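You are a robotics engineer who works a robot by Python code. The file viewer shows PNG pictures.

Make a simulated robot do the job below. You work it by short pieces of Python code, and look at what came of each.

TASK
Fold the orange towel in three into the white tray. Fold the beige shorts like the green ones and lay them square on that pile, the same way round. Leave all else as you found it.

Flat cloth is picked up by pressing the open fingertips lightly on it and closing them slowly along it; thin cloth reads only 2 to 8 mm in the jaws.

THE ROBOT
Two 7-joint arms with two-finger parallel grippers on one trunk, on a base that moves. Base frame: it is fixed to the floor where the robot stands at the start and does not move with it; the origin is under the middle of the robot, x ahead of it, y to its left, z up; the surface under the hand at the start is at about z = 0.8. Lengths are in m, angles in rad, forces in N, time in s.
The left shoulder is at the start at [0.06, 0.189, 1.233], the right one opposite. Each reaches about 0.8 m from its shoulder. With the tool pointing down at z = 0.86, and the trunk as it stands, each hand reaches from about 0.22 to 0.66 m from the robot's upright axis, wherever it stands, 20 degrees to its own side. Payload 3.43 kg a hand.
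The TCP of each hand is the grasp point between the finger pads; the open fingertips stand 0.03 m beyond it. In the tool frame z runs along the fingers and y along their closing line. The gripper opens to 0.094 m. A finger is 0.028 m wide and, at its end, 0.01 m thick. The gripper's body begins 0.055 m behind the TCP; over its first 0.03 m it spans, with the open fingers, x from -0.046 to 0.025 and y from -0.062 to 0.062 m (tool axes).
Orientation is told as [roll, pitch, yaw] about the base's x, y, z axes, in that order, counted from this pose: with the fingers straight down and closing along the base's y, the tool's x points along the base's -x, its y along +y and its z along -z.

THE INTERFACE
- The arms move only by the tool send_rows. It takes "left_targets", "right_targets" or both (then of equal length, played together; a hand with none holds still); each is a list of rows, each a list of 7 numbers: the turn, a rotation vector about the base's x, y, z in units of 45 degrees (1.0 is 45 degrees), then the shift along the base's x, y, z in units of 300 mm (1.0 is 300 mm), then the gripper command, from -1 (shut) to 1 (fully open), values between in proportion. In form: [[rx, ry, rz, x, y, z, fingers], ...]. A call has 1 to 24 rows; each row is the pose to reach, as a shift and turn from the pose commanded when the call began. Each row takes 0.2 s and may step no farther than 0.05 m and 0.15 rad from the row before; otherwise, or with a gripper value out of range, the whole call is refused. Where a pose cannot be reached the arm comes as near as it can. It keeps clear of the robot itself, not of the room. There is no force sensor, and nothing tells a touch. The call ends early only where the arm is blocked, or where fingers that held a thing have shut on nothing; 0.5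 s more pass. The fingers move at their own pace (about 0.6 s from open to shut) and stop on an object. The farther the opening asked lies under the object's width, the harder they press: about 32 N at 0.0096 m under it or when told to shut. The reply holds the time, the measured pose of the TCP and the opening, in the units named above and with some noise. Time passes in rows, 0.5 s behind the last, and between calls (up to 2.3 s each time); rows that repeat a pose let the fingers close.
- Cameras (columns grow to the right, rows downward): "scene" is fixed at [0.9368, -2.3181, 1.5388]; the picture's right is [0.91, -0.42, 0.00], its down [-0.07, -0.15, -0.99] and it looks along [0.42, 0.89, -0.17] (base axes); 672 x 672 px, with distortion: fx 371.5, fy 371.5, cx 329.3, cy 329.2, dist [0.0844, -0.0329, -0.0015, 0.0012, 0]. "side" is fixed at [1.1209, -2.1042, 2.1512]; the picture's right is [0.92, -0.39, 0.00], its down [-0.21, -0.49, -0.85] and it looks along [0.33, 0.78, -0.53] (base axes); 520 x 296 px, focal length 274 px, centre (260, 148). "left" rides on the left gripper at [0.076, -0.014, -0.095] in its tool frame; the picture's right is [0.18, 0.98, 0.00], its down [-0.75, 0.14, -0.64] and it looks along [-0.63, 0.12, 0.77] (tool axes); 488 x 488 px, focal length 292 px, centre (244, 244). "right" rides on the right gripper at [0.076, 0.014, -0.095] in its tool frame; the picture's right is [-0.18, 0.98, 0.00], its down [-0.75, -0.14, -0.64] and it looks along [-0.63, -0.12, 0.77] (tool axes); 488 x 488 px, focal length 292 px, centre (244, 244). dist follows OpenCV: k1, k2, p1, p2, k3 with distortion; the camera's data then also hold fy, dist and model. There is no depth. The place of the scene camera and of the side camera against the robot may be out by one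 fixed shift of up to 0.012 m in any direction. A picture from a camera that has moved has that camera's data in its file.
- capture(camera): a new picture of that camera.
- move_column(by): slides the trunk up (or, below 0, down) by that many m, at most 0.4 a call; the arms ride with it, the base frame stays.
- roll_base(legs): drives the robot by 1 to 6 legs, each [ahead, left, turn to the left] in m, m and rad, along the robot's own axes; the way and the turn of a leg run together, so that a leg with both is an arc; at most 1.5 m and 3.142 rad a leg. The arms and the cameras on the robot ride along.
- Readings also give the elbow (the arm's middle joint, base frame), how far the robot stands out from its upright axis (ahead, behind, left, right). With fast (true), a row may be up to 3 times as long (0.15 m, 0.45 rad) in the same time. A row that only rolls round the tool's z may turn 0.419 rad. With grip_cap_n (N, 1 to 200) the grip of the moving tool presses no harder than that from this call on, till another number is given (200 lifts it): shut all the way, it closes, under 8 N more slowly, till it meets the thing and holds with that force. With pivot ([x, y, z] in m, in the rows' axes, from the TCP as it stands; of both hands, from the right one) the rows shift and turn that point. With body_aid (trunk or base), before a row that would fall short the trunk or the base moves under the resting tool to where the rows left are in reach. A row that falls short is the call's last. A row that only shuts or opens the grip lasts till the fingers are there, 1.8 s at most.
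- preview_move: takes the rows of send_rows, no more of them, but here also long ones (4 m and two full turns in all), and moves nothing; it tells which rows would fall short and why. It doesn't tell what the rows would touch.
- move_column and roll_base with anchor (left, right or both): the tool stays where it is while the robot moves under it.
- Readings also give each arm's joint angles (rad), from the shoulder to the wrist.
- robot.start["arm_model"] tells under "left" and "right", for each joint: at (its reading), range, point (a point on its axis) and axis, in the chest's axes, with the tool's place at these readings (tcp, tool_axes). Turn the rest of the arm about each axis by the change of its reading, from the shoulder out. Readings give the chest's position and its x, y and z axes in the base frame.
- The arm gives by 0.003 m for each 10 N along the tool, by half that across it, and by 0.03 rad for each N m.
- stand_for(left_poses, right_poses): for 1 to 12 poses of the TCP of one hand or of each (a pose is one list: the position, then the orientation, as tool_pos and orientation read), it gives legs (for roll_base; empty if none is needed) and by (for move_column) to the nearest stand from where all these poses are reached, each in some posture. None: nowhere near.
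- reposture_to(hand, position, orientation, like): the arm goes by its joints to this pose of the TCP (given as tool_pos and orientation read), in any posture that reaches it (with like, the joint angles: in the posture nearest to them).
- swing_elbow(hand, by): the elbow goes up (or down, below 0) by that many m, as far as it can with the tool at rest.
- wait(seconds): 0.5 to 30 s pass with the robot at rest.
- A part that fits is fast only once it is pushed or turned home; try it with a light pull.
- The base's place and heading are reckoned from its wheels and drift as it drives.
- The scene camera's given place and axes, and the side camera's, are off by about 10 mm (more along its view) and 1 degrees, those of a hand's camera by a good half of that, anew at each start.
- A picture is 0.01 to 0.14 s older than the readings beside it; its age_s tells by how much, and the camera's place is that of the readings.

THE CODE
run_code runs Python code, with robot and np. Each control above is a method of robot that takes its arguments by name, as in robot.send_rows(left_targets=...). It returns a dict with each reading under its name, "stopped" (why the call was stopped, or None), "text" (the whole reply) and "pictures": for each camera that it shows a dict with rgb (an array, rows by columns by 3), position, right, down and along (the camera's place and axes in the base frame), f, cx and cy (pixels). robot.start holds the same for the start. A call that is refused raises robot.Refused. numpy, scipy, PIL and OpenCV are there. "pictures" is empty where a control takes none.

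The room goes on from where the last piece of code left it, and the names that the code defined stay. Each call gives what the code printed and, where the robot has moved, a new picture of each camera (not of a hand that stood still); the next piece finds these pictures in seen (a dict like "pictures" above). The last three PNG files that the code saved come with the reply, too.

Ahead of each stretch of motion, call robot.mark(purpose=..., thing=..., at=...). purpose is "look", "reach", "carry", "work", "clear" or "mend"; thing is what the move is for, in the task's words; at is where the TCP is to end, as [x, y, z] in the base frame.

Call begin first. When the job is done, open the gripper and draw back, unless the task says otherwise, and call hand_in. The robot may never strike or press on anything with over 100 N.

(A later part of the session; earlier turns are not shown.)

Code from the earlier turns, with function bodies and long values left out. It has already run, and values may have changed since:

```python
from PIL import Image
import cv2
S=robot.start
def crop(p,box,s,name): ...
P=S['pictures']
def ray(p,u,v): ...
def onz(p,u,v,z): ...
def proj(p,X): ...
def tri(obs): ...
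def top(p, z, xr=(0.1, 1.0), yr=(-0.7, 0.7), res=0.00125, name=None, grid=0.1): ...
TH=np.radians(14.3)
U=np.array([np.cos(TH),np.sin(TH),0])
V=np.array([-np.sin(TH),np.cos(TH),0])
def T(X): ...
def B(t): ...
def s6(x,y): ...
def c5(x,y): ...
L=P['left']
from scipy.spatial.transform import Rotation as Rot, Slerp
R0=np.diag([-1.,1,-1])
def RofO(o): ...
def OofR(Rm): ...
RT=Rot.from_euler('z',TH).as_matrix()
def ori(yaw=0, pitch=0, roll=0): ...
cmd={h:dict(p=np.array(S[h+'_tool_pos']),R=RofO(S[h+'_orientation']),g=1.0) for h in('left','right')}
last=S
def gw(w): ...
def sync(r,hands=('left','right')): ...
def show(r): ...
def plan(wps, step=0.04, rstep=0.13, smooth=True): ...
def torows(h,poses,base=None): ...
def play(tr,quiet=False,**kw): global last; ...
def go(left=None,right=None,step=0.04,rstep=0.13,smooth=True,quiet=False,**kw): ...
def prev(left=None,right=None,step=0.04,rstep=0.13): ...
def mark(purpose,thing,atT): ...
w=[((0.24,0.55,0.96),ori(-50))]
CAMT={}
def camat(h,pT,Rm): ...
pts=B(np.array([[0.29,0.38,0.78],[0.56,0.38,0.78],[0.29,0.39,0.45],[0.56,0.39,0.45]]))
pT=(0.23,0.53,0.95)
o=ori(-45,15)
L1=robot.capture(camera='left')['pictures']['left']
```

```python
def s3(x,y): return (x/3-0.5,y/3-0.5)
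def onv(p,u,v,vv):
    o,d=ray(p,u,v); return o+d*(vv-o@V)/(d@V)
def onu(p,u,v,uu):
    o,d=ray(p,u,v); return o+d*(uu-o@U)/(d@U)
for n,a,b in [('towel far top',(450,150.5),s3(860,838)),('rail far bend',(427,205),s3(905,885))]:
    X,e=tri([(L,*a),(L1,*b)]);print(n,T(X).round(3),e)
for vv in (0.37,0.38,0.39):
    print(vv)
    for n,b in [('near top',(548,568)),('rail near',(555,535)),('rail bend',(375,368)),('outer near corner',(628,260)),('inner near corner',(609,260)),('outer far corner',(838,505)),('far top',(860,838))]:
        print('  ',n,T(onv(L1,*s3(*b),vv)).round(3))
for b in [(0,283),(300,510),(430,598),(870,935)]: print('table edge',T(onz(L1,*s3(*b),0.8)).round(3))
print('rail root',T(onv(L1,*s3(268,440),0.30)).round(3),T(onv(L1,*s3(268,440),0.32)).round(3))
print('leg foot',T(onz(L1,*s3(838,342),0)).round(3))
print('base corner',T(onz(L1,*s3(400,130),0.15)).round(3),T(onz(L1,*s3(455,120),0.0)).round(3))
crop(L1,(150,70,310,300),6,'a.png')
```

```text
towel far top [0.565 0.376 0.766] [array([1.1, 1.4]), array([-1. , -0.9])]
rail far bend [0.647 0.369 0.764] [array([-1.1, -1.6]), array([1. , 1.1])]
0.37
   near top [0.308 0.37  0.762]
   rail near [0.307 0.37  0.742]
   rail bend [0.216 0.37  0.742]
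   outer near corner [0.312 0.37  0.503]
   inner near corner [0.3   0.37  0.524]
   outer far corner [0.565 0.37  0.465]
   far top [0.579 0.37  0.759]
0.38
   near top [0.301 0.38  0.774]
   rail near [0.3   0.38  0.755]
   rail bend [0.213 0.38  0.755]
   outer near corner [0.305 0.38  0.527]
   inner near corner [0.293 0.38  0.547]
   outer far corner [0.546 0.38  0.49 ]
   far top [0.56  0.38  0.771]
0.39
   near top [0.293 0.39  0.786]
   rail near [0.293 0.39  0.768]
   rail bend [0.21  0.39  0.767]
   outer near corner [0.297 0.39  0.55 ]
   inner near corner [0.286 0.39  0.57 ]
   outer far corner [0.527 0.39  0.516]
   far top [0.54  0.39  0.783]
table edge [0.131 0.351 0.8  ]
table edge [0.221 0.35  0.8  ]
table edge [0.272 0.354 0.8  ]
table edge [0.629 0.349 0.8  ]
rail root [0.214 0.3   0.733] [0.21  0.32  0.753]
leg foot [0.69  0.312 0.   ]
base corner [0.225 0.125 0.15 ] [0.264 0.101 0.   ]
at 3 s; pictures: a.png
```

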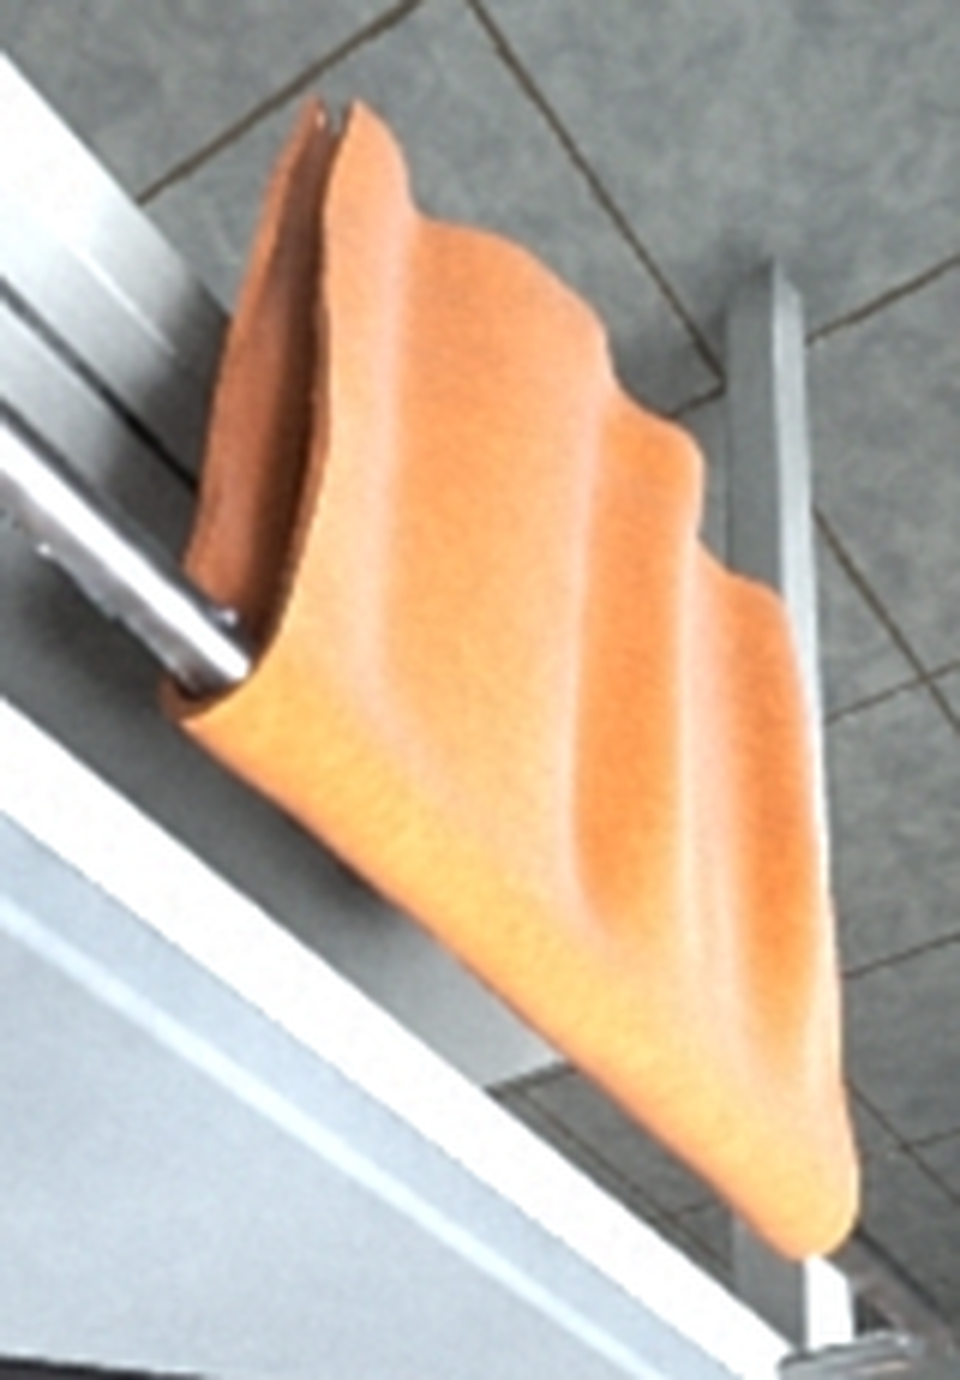

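```python
def topT(p,z,ur=(0.05,0.85),vr=(-0.9,0.6),res=0.00125,name=None,grid=0.1,alpha=0.3):
    us=np.arange(ur[1],ur[0],-res); vs=np.arange(vr[1],vr[0],-res)
    X,Y=np.meshgrid(us,vs,indexing='ij')
    uv=proj(p,B(np.stack([X,Y,np.full_like(X,z)],-1))).astype(np.float32)
    im=cv2.remap(np.ascontiguousarray(p['rgb']),uv[...,0],uv[...,1],cv2.INTER_CUBIC)
    if grid:
        ov=im.copy(); gx=np.arange(np.ceil(ur[0]/grid)*grid,ur[1],grid); gy=np.arange(np.ceil(vr[0]/grid)*grid,vr[1],grid)
        for x in gx: r=int(round((ur[1]-x)/res)); cv2.line(ov,(0,r),(im.shape[1],r),(255,0,255),1)
        for y in gy: c=int(round((vr[1]-y)/res)); cv2.line(ov,(c,0),(c,im.shape[0]),(255,0,255),1)
        im=cv2.addWeighted(ov,alpha,im,1-alpha,0)
        for x in gx: r=int(round((ur[1]-x)/res)); cv2.putText(im,'%.2f'%x,(2,r-2),0,0.45,(255,0,0),1)
        for y in gy: c=int(round((vr[1]-y)/res)); cv2.putText(im,'%.2f'%y,(c+2,12),0,0.45,(255,0,0),1)
    if name: Image.fromarray(im).save(name)
    return im
sd1=seen['side']
topT(sd1,0,ur=(-1.0,1.4),vr=(-1.4,1.8),res=0.003,grid=0.2,name='a.png')
topT(L1,0.0,ur=(-0.4,1.2),vr=(-0.4,1.4),res=0.002,grid=0.1,name='b.png')
for b in [(0,335),(280,545),(435,655),(820,925)]: print('table edge',T(onz(L1,*s3(*b),0.8)).round(3))
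def z6(x,y): return (150+x/6-0.5,70+y/6-0.5)
for b in [(250,680),(300,580),(325,450),(325,200),(355,100),(165,690),(200,480),(230,330),(318,98),(185,720)]: print(b,T(onu(L1,*z6(*b),0.305)).round(3))
for b in [(62,318),(178,397),(390,0),(458,0)]: print('leg',T(onv(L1,*s3(*b),0.30)).round(3))
print(np.array(L1['position']),T(L1['position']))
```

```text
table edge [0.137 0.334 0.8  ]
table edge [0.226 0.33  0.8  ]
table edge [0.295 0.329 0.8  ]
table edge [0.6   0.329 0.8  ]
(250, 680) [0.305 0.388 0.764]
(300, 580) [0.305 0.397 0.74 ]
(325, 450) [0.305 0.397 0.697]
(325, 200) [0.305 0.376 0.575]
(355, 100) [0.305 0.379 0.525]
(165, 690) [0.305 0.361 0.752]
(200, 480) [0.305 0.354 0.676]
(230, 330) [0.305 0.35  0.611]
(318, 98) [0.305 0.362 0.505]
(185, 720) [0.305 0.371 0.766]
leg [0.144 0.3   0.748]
leg [0.182 0.3   0.744]
leg [0.158 0.3   0.383]
leg [0.184 0.3   0.299]
[-0.0016  0.6064  1.022 ] [0.14822978 0.58800634 1.022     ]
at 3 s; pictures: a.png, b.png
```

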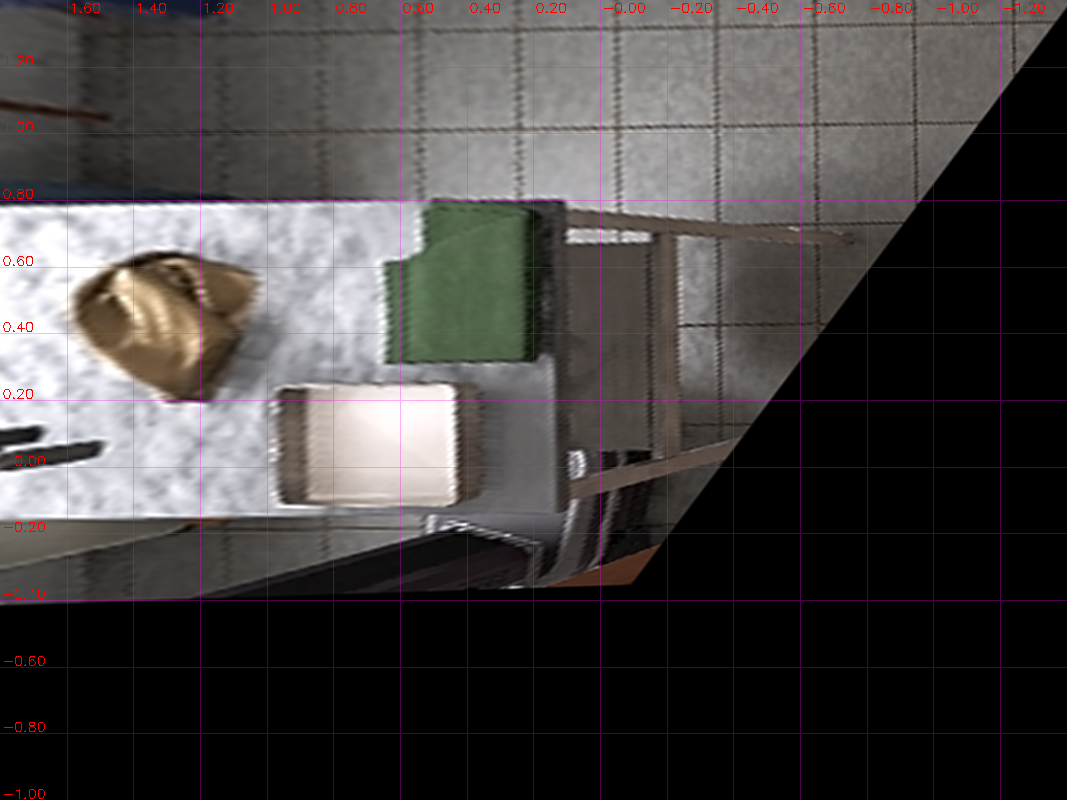

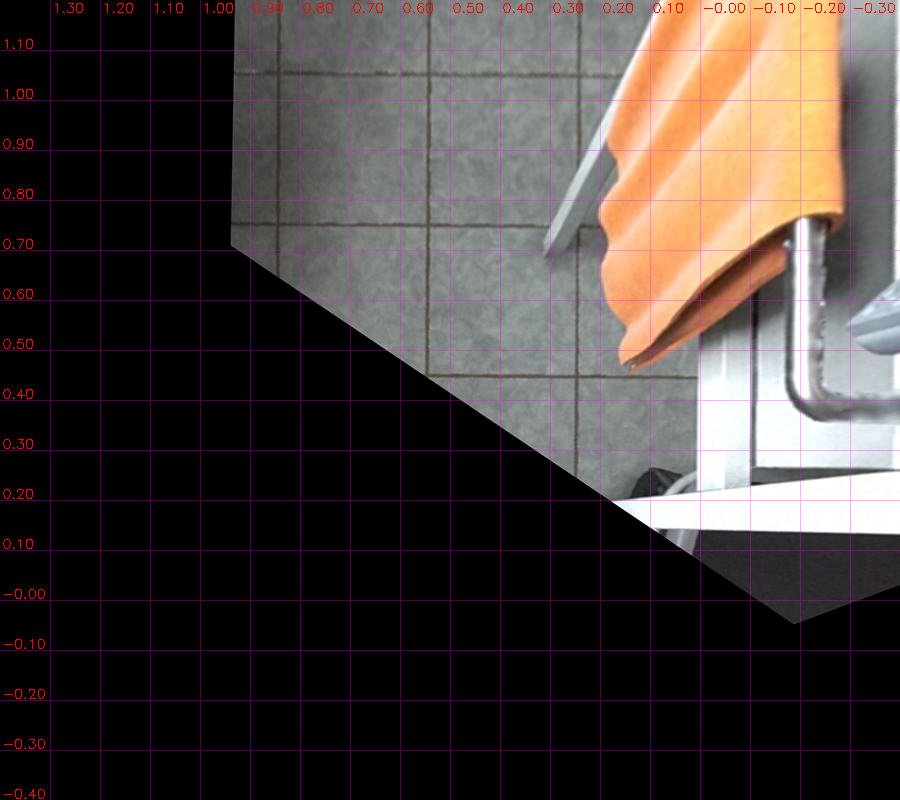

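```python
def baseT(r=None):
    x,y,h=(r or last)['robot x, y, heading']; t=T([x,y,0]); return np.array([t[0],t[1],np.degrees(h-TH)])
def leg(a,b):
    # a,b: (u,v,heading deg) in the table frame -> constant-twist leg
    ha=np.radians(a[2]); w=np.radians(b[2]-a[2]); d=np.array(b[:2])-np.array(a[:2])
    d=np.array([[np.cos(ha),np.sin(ha)],[-np.sin(ha),np.cos(ha)]])@d
    if abs(w)>1e-6:
        M=np.array([[np.sin(w),-(1-np.cos(w))],[1-np.cos(w),np.sin(w)]])/w; d=np.linalg.solve(M,d)
    return [float(d[0]),float(d[1]),float(w)]
def drive(wps,**kw):
    global last
    ps=[baseT()]+list(wps); legs=[leg(ps[i],ps[i+1]) for i in range(len(wps))]
    r=robot.roll_base(legs=legs,**kw); last=r; sync(r); print('base',baseT().round(3),r['stopped']); show(r); return r
def carryover(pT,yaw,frm,to):
    # where a pose wanted at stand `to` lies while the robot stands at `frm`
    a=np.radians(frm[2]-to[2]); Rz=np.array([[np.cos(a),-np.sin(a)],[np.sin(a),np.cos(a)]])
    q=np.array(frm[:2])+Rz@(np.array(pT[:2])-np.array(to[:2])); return (q[0],q[1],pT[2]),yaw+frm[2]-to[2]
st=(0.02,0.65,-40)
pl,yl=carryover((0.50,0.40,0.97),0,baseT(),st); print(pl,yl,baseT())
mark('reach','orange towel',(0.50,0.40,0.97))
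r=go(left=[(pl,ori(yl))])
L2=robot.capture(camera='left')['pictures']['left']
r=drive([(-0.125,0.04,0),(-0.125,0.50,0),st])
print(r['text'])
```

```text
(np.float64(0.5371866300768899), np.float64(-0.01515905368837711), 0.97) 26.043774677078495 [-3.83805131e-03 -1.29203797e-03 -1.39562253e+01]
t 7.9 stopped None
left T [ 0.5364 -0.0151  0.9702] cmd [ 0.5372 -0.0152  0.97  ] o [ 0.2 -0.2 25.8] w 0.094 q [-0.155, 1.103, -0.23, 1.67, -0.007, 0.597, 0.86]
right T [ 0.3173 -0.15    0.9979] cmd [ 0.3175 -0.1497  0.9975] o [  0.    0.  -14.3] w 0.094 q [-0.407, 0.391, 0.48, 2.011, -0.002, 0.258, 0.408]
base [-2.3000e-02  6.2500e-01 -2.9369e+01] stopped in leg 3: the robot was blocked (the scanner: something stands in the base's way); the commanded pose is now the measured one
t 17.4 stopped stopped in leg 3: the robot was blocked (the scanner: something stands in the base's way); the commanded pose is now the measured one
left T [0.4913 0.4698 0.9704] cmd [0.4913 0.4698 0.9704] o [ 0.1 -0.2 10.7] w 0.094 q [-0.155, 1.103, -0.23, 1.67, -0.007, 0.597, 0.86]
right T [0.2447 0.3963 0.9977] cmd [0.2447 0.3963 0.9977] o [  0.    0.  -29.4] w 0.094 q [-0.407, 0.391, 0.48, 2.011, -0.002, 0.258, 0.408]
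time: 17.4
left_tool_pos: [0.36, 0.5766, 0.9704]
left_orientation: [0.002, -0.003, 0.436]
left_gripper_width: 0.094
left_joint angles: [-0.155, 1.103, -0.23, 1.67, -0.007, 0.597, 0.86]
left_elbow: [0.1919, 0.6499, 1.3808]
right_tool_pos: [0.1392, 0.4445, 0.9977]
right_orientation: [0.0, 0.0, -0.263]
right_gripper_width: 0.094
right_joint angles: [-0.407, 0.391, 0.48, 2.011, -0.002, 0.258, 0.408]
right_elbow: [0.035, 0.43, 1.4561]
trunk travel left (down, up): [-0.806, 0.184]
robot x, y, heading: [-0.1764, 0.6002, -0.263]
stands out: [0.57, 0.25, 0.27, 0.28]
chest position: [-0.174, 0.5986, 1.2333]
chest axes: [[0.9656, -0.2601, -0.002], [0.2601, 0.9656, -0.0002], [0.002, -0.0004, 1.0]]
stopped in leg 3: the robot was blocked (the scanner: something stands in the base's way); the commanded pose is now the measured one
at 17 s; pictures: scene, right, left, side
```

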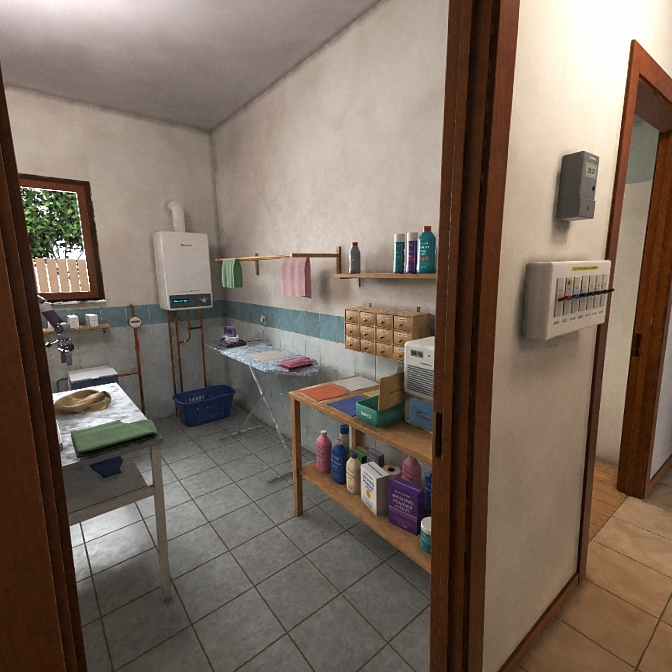

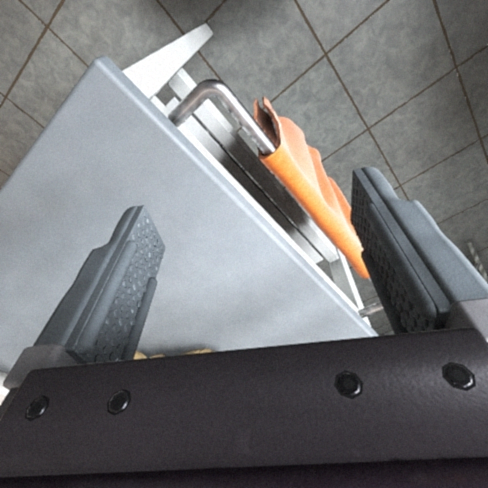

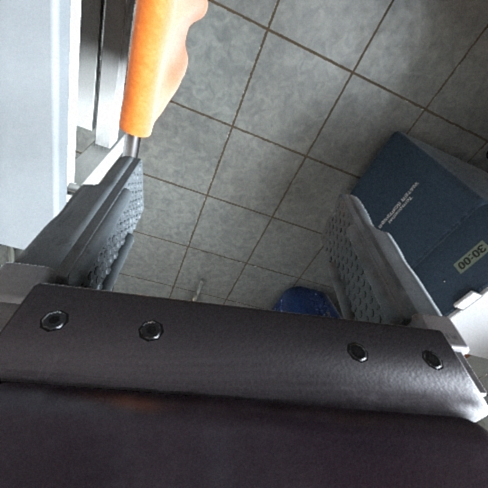

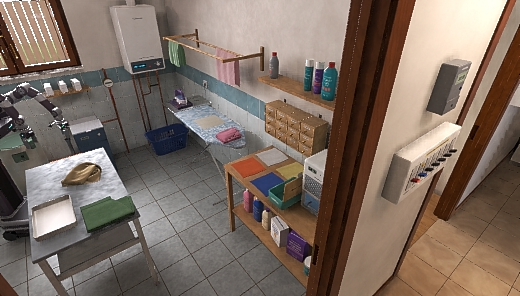

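```python
L3=seen['left'];R3=seen['right']
a=topT(R3,0.8,ur=(0.05,0.8),vr=(0.0,0.6),res=0.001); b=topT(L3,0.8,ur=(0.05,0.8),vr=(0.0,0.6),res=0.001)
Image.fromarray(np.hstack([a,b])).save('a.png')
crop(seen['side'],(0,70,150,270),6,'b.png')
crop(R3,(80,10,400,340),4,'c.png')
print('leg foot',T(onz(R3,207,22,0)).round(3),T(onz(R3,213,35,0)).round(3))
print('machine foot',T(onz(L3,396,131,0)).round(3))
print('corner',T(onz(R3,97,59,0.8)).round(3))
```

```text
leg foot [0.154 0.33  0.   ] [0.188 0.321 0.   ]
machine foot [0.561 1.086 0.   ]
corner [0.135 0.326 0.8  ]
at 17 s; pictures: a.png, b.png, c.png
```

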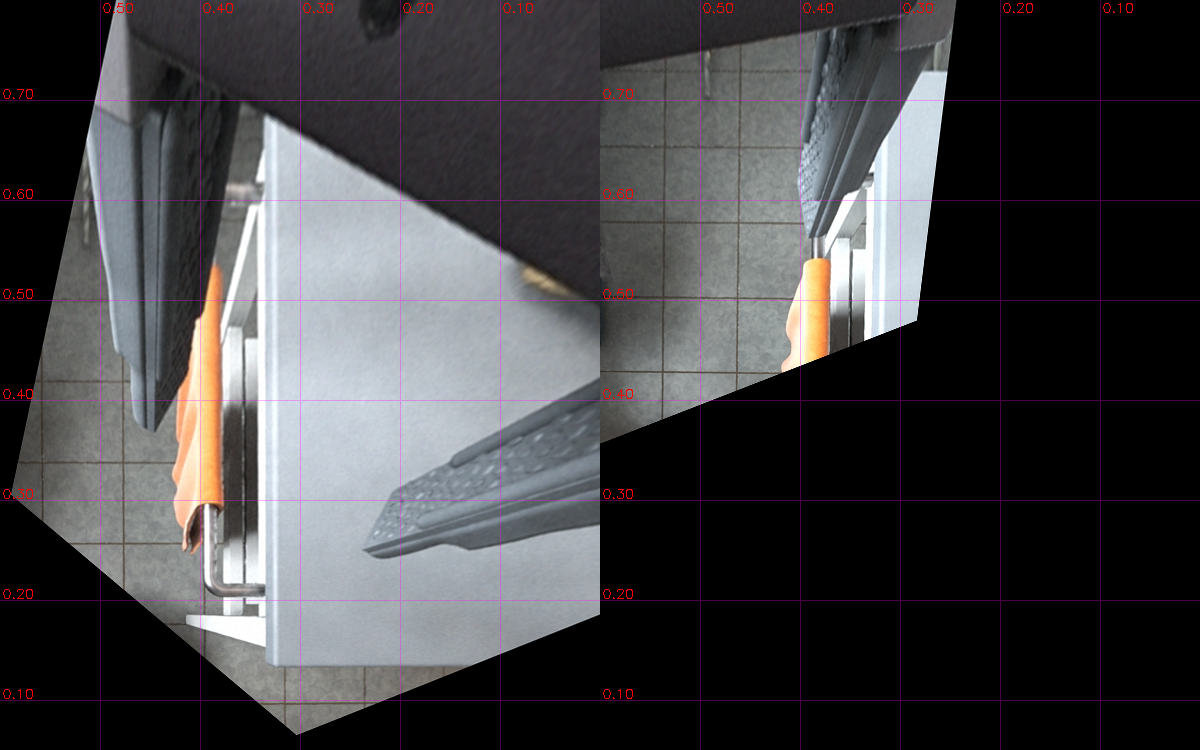

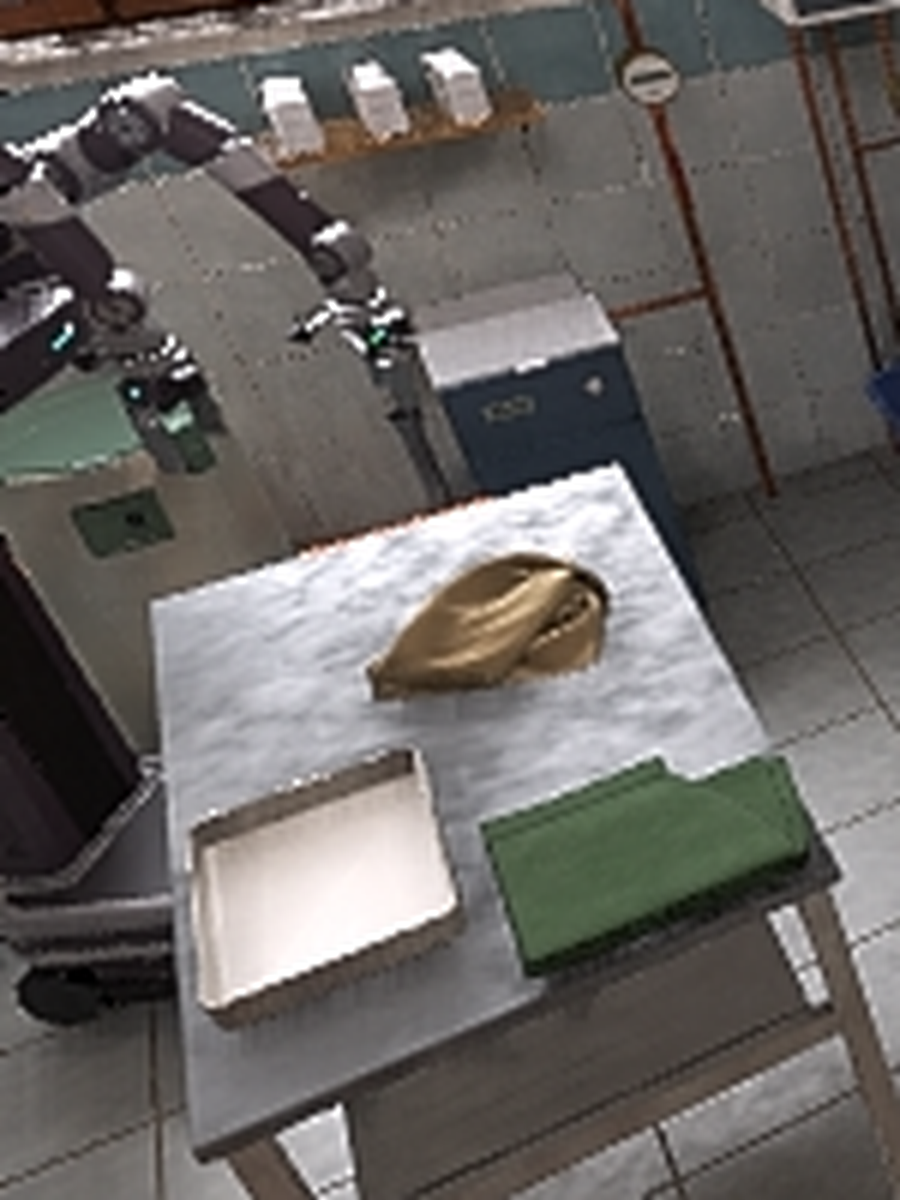

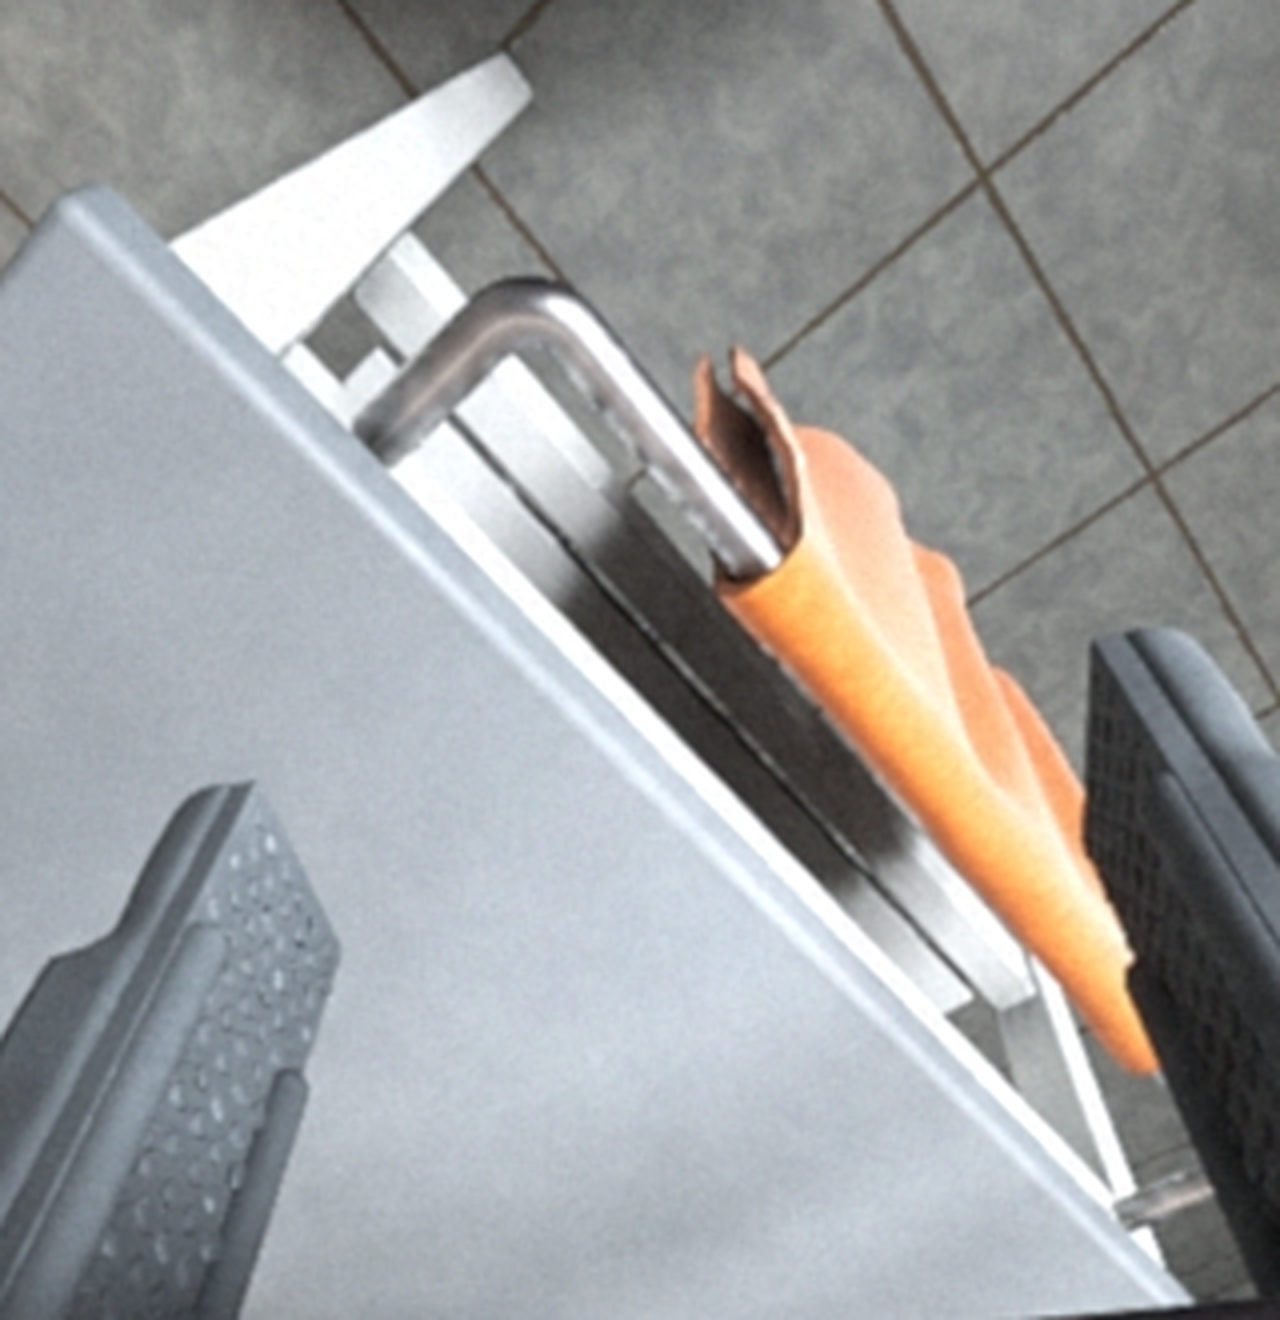

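```python
ims=[topT(p,0.757,ur=(0.18,0.68),vr=(0.31,0.44),res=0.0005,grid=0.02,alpha=0.2) for p in (L,L1,R3,L3)]
Image.fromarray(np.hstack(ims)).save('a.png')
for p in (L,L1,R3,L3): print(T(p['position']).round(3))
def r4(x,y): return (80+x/4-0.5,10+y/4-0.5)
for n,obs in [('near top',[(L1,*z6(185,720)),(R3,*r4(733,597))]),('outer near corner',[(L1,*z6(355,100)),(R3,*r4(737,348))]),('inner near corner',[(L1,*z6(318,98)),(R3,*r4(706,350))]),('far top',[(L1,*s3(860,838)),(L3,136,135),(L,450,150.5)])]:
    X,e=tri(obs);print(n,T(X).round(4),e)
crop(L2,(0,0,488,340),3,'b.png')
```

```text
[0.384 0.106 1.151]
[0.148 0.588 1.022]
[0.186 0.447 1.092]
[0.418 0.441 1.065]
near top [0.3068 0.3714 0.7664] [array([1.4, 1. ]), array([-1.5, -1. ])]
outer near corner [0.3007 0.3904 0.55  ] [array([1.7, 1.6]), array([-1.7, -1.3])]
inner near corner [0.2954 0.3794 0.5436] [array([1.1, 0.9]), array([-1. , -0.8])]
far top [0.5617 0.3764 0.7654] [array([-1.3, -1.8]), array([-1.9,  3.7]), array([ 2.4, -0.8])]
at 17 s; pictures: a.png, b.png
```

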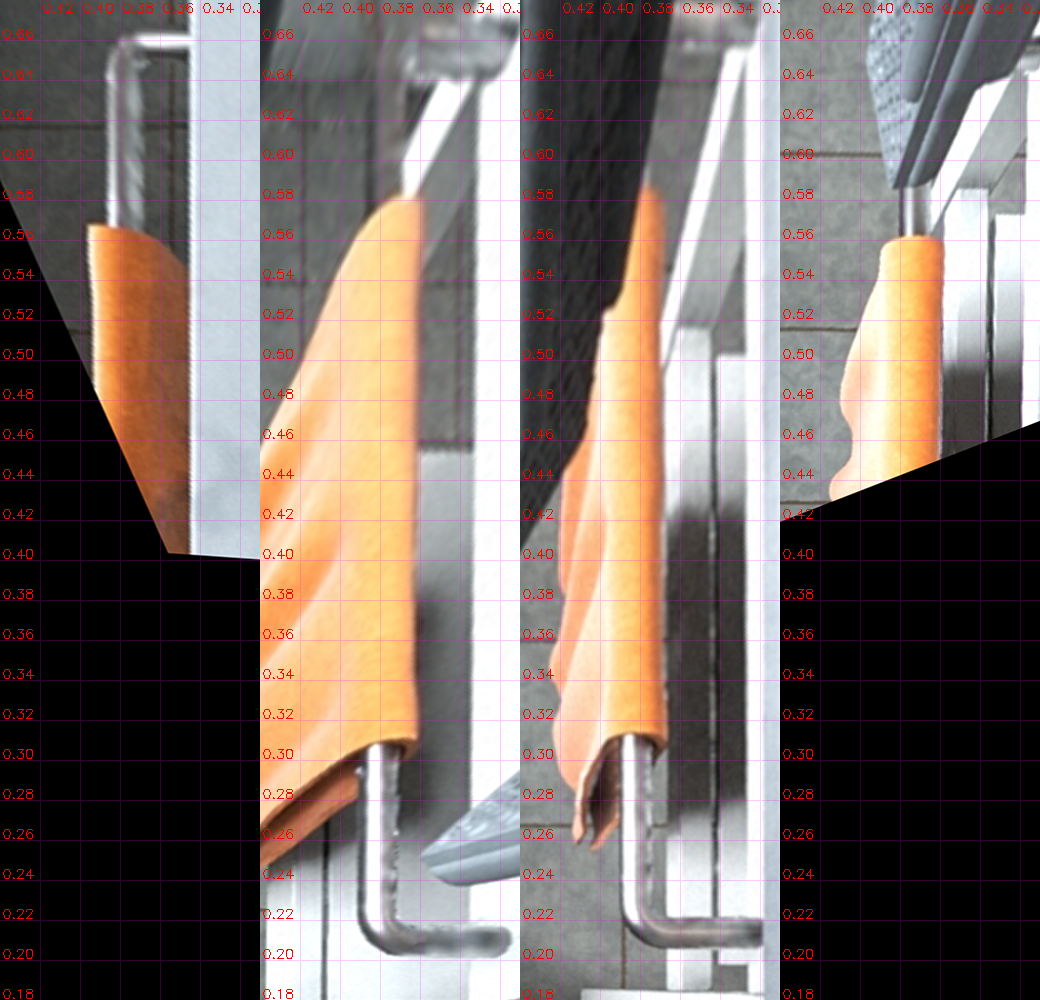

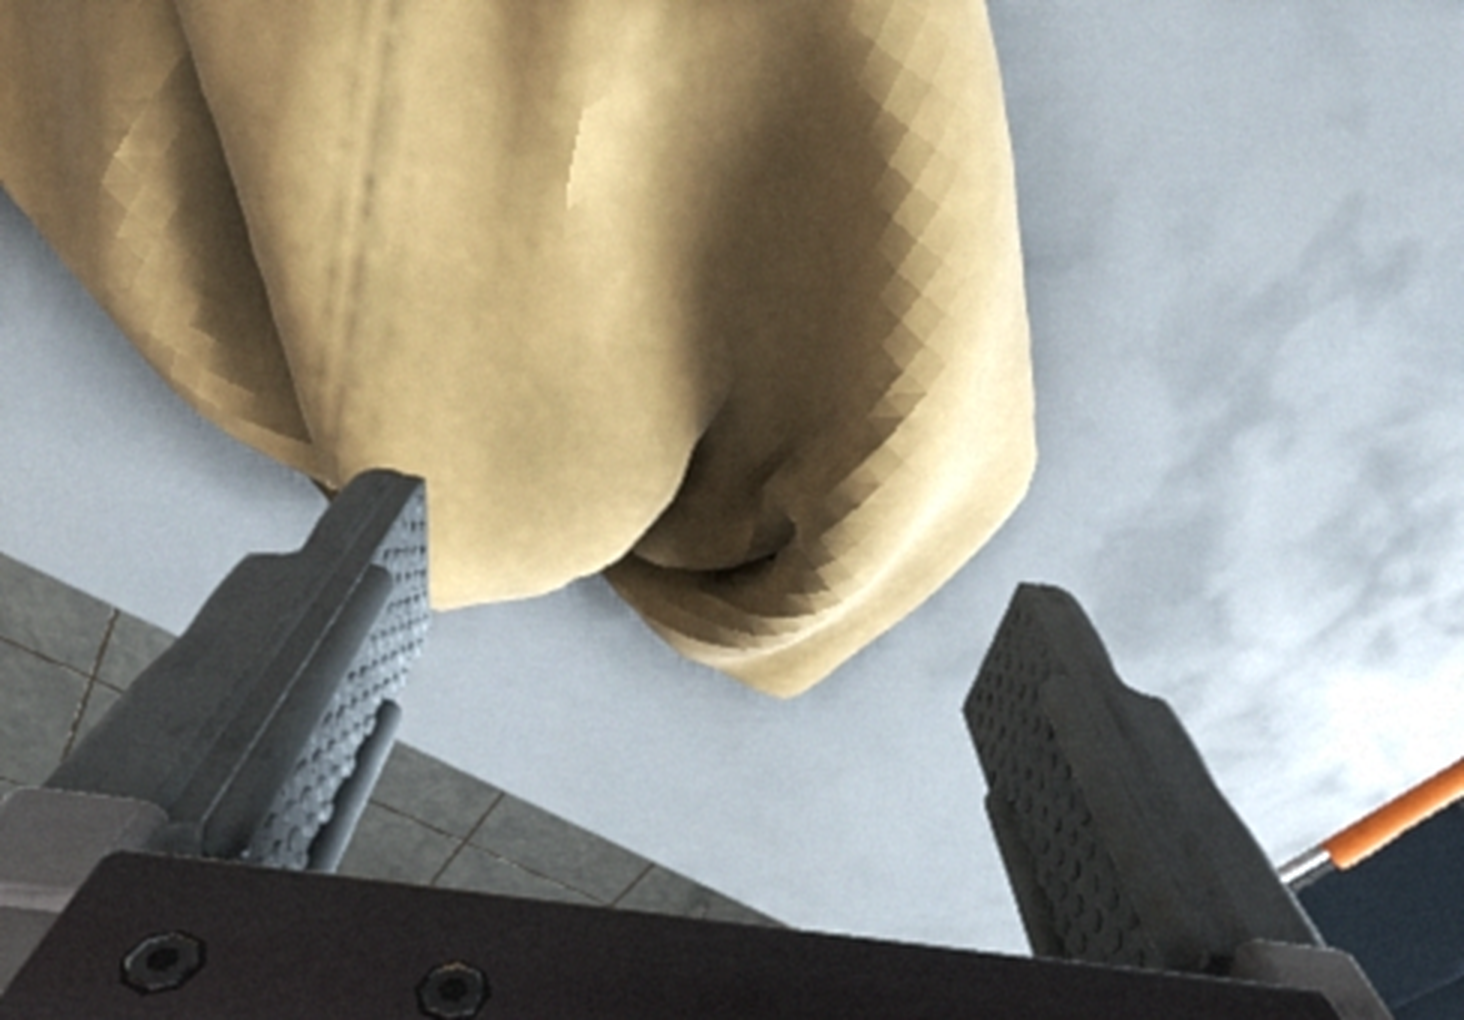

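```python
def toolpts(r,h,pts):
    return np.array(r[h+'_tool_pos'])+np.asarray(pts)@RofO(r[h+'_orientation']).T
def drawtips(p,r,h,box,s):
    w=r[h+'_gripper_width']/2
    uv=proj(p,toolpts(r,h,[[x,y,0.03] for y in(-w,w) for x in(-0.014,0.014)]+[[0,0,0.03],[0,0,0]]))
    im=np.array(Image.fromarray(p['rgb']).crop(box).resize(((box[2]-box[0])*s,(box[3]-box[1])*s),Image.LANCZOS))
    for u,v in uv: cv2.circle(im,(int((u+0.5-box[0])*s),int((v+0.5-box[1])*s)),4,(255,0,0),-1)
    return im,uv
a,uv=drawtips(L3,last,'left',(90,130,400,300),4);print(uv.round(1))
b,uv=drawtips(R3,last,'right',(90,130,400,300),4);print(uv.round(1))
Image.fromarray(np.vstack([a,b])).save('a.png')
rail=np.array([0,0.378,0.757])
def onrail(u,roll,back):
    d=np.array([0,np.sin(np.radians(roll)),-np.cos(np.radians(roll))]); return rail+[u,0,0]-back*d
o=ori(0,0,-25)
prev(left=[(onrail(0.53,-25,0.10),o,gw(0.05)),(onrail(0.53,-25,0.024),o)],right=[(onrail(0.34,-25,0.10),o,gw(0.05)),(onrail(0.34,-25,0.024),o)])
```

```text
[[149.  213.1]
 [147.6 162.1]
 [323.8 239.2]
 [344.2 195.5]
 [244.4 204.5]
 [244.6 242.8]]
[[162.5 239. ]
 [141.6 194.8]
 [338.7 212.1]
 [339.8 160.5]
 [242.4 203.7]
 [242.  242.2]]
8 every row is in reach
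at 17 s; pictures: scene, side, a.png
```

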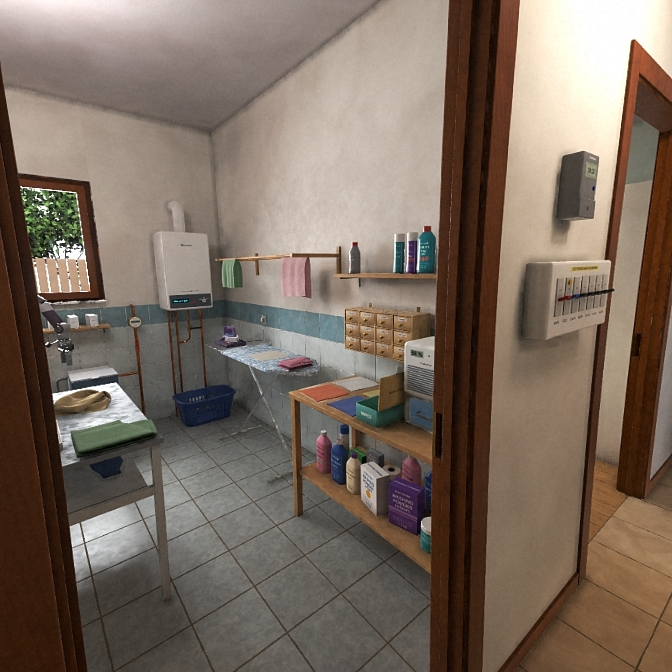

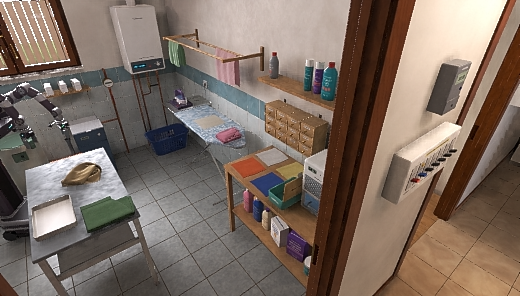

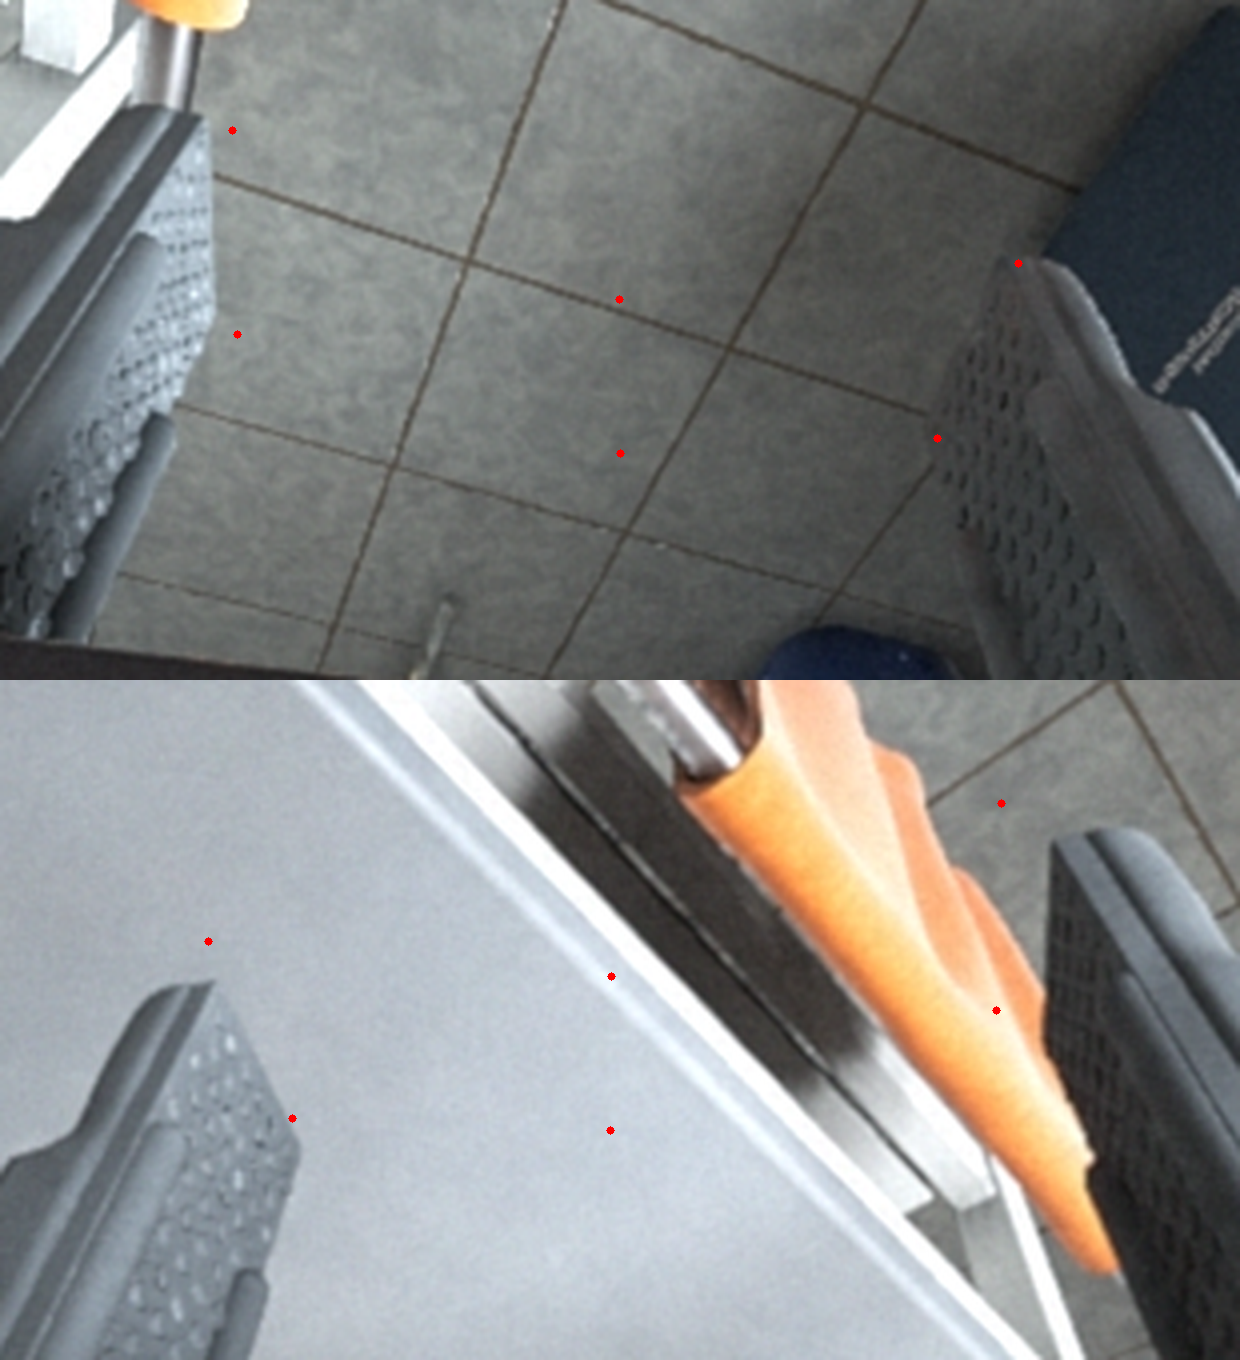

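```python
from scipy.optimize import least_squares
NOM={'left':dict(position=np.array([0.076,-0.014,-0.095]),right=np.array([0.182,0.983,0]),along=np.array([-0.632,0.117,0.766])),
     'right':dict(position=np.array([0.076,0.014,-0.095]),right=np.array([-0.182,0.983,0]),along=np.array([-0.632,-0.117,0.766]))}
for h,c in NOM.items():
    c['along']/=np.linalg.norm(c['along']); c['right']-=c['along']*(c['along']@c['right']); c['right']/=np.linalg.norm(c['right']); c['down']=np.cross(c['along'],c['right'])
def q4(x,y): return (90+x/4-0.5,130+y/4-0.5)
tipobs={'left':[q4(216,310),q4(206,115),q4(922,424),q4(1008,258)],'right':[q4(300,1155-680),q4(214,980-680),q4(1043,1030-680),q4(1052,843-680)]}
tip3=np.array([[x,y,0.03] for y in(-0.047,0.047) for x in(-0.0135,0.0135)])
def adj(c,x):
    M=np.stack([c['right'],c['down'],c['along']],1); M2=M@Rot.from_rotvec(x[3:]).as_matrix()
    return dict(position=c['position']+M@x[:3],right=M2[:,0],down=M2[:,1],along=M2[:,2],f=292.4,cx=244,cy=244)
COR={}
for h in NOM:
    f=lambda x:np.r_[((proj(adj(NOM[h],x),tip3)-np.array(tipobs[h]))/1.0).ravel(),x[:3]/[0.004,0.004,0.007],x[3:]/0.007]
    s=least_squares(f,np.zeros(6));COR[h]=s.x;print(h,(s.x[:3]*1000).round(1),np.degrees(s.x[3:]).round(2),s.fun[:8].round(1))
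def fix(p,h):
    q=dict(p); q.update(adj({k:np.array(p[k]) for k in('position','right','down','along')},COR[h])); return q
ims=[topT(fix(p,h),0.757,ur=(0.18,0.68),vr=(0.31,0.44),res=0.0005,grid=0.02,alpha=0.2) for p,h in ((L,'left'),(L1,'left'),(R3,'right'),(L3,'left'))]
Image.fromarray(np.hstack(ims)).save('a.png')
def cap(h): return fix(robot.capture(camera=h)['pictures'][h],h)
mark('reach','orange towel',onrail(0.53,-25,0.024))
r=go(left=[(onrail(0.53,-25,0.065),o,gw(0.05))],right=[(onrail(0.34,-25,0.065),o,gw(0.05))])
L4=cap('left');R4=cap('right')
def overlay(p,ptsT,box=(0,0,488,340),s=3,lines=()):
    im=np.array(Image.fromarray(p['rgb']).crop(box).resize(((box[2]-box[0])*s,(box[3]-box[1])*s),Image.LANCZOS))
    f=lambda q:(int((q[0]+0.5-box[0])*s),int((q[1]+0.5-box[1])*s))
    if len(ptsT):
        for q in proj(p,B(np.array(ptsT))): cv2.circle(im,f(q),4,(255,0,255),-1)
    for ln in lines:
        uv=proj(p,B(np.array(ln)))
        for a,b in zip(uv[:-1],uv[1:]):
            if min(a[0],b[0])>-5000: cv2.line(im,f(a),f(b),(0,255,0),1)
    return im
rl=[[(u,0.378,0.757) for u in np.arange(0.22,0.66,0.02)]]
Image.fromarray(np.hstack([overlay(p,[(u,0.378,0.768) for u in (0.305,0.34,0.53,0.563)],box=(100,0,390,340),lines=rl) for p in(L4,R4)])).save('b.png')
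```

```text
left [ 1.8 -0.1  1.1] [-0.13  0.11 -0.39] [-0.3  1.1  0.4 -0.4  0.8  0.4 -0.9 -1. ]
right [-2.3 -6.1  7.4] [ 0.01 -0.    0.38] [ 0.  -0.5  0.5 -0.2 -0.5  2.6 -0.1 -1.9]
t 19.5 stopped None
left T [0.5308 0.4057 0.8152] cmd [0.53   0.4055 0.8159] o [-24.9   0.1  -0.1] w 0.0499 q [-0.068, 1.583, -0.155, 1.19, 0.948, 0.449, -0.274]
right T [0.34   0.4056 0.8162] cmd [0.34   0.4055 0.8159] o [-25.    0.   -0.3] w 0.0499 q [-0.668, 1.096, 0.6, 1.152, -0.911, 0.557, 1.007]
at 20 s; pictures: scene, right, left, side, a.png, b.png
```

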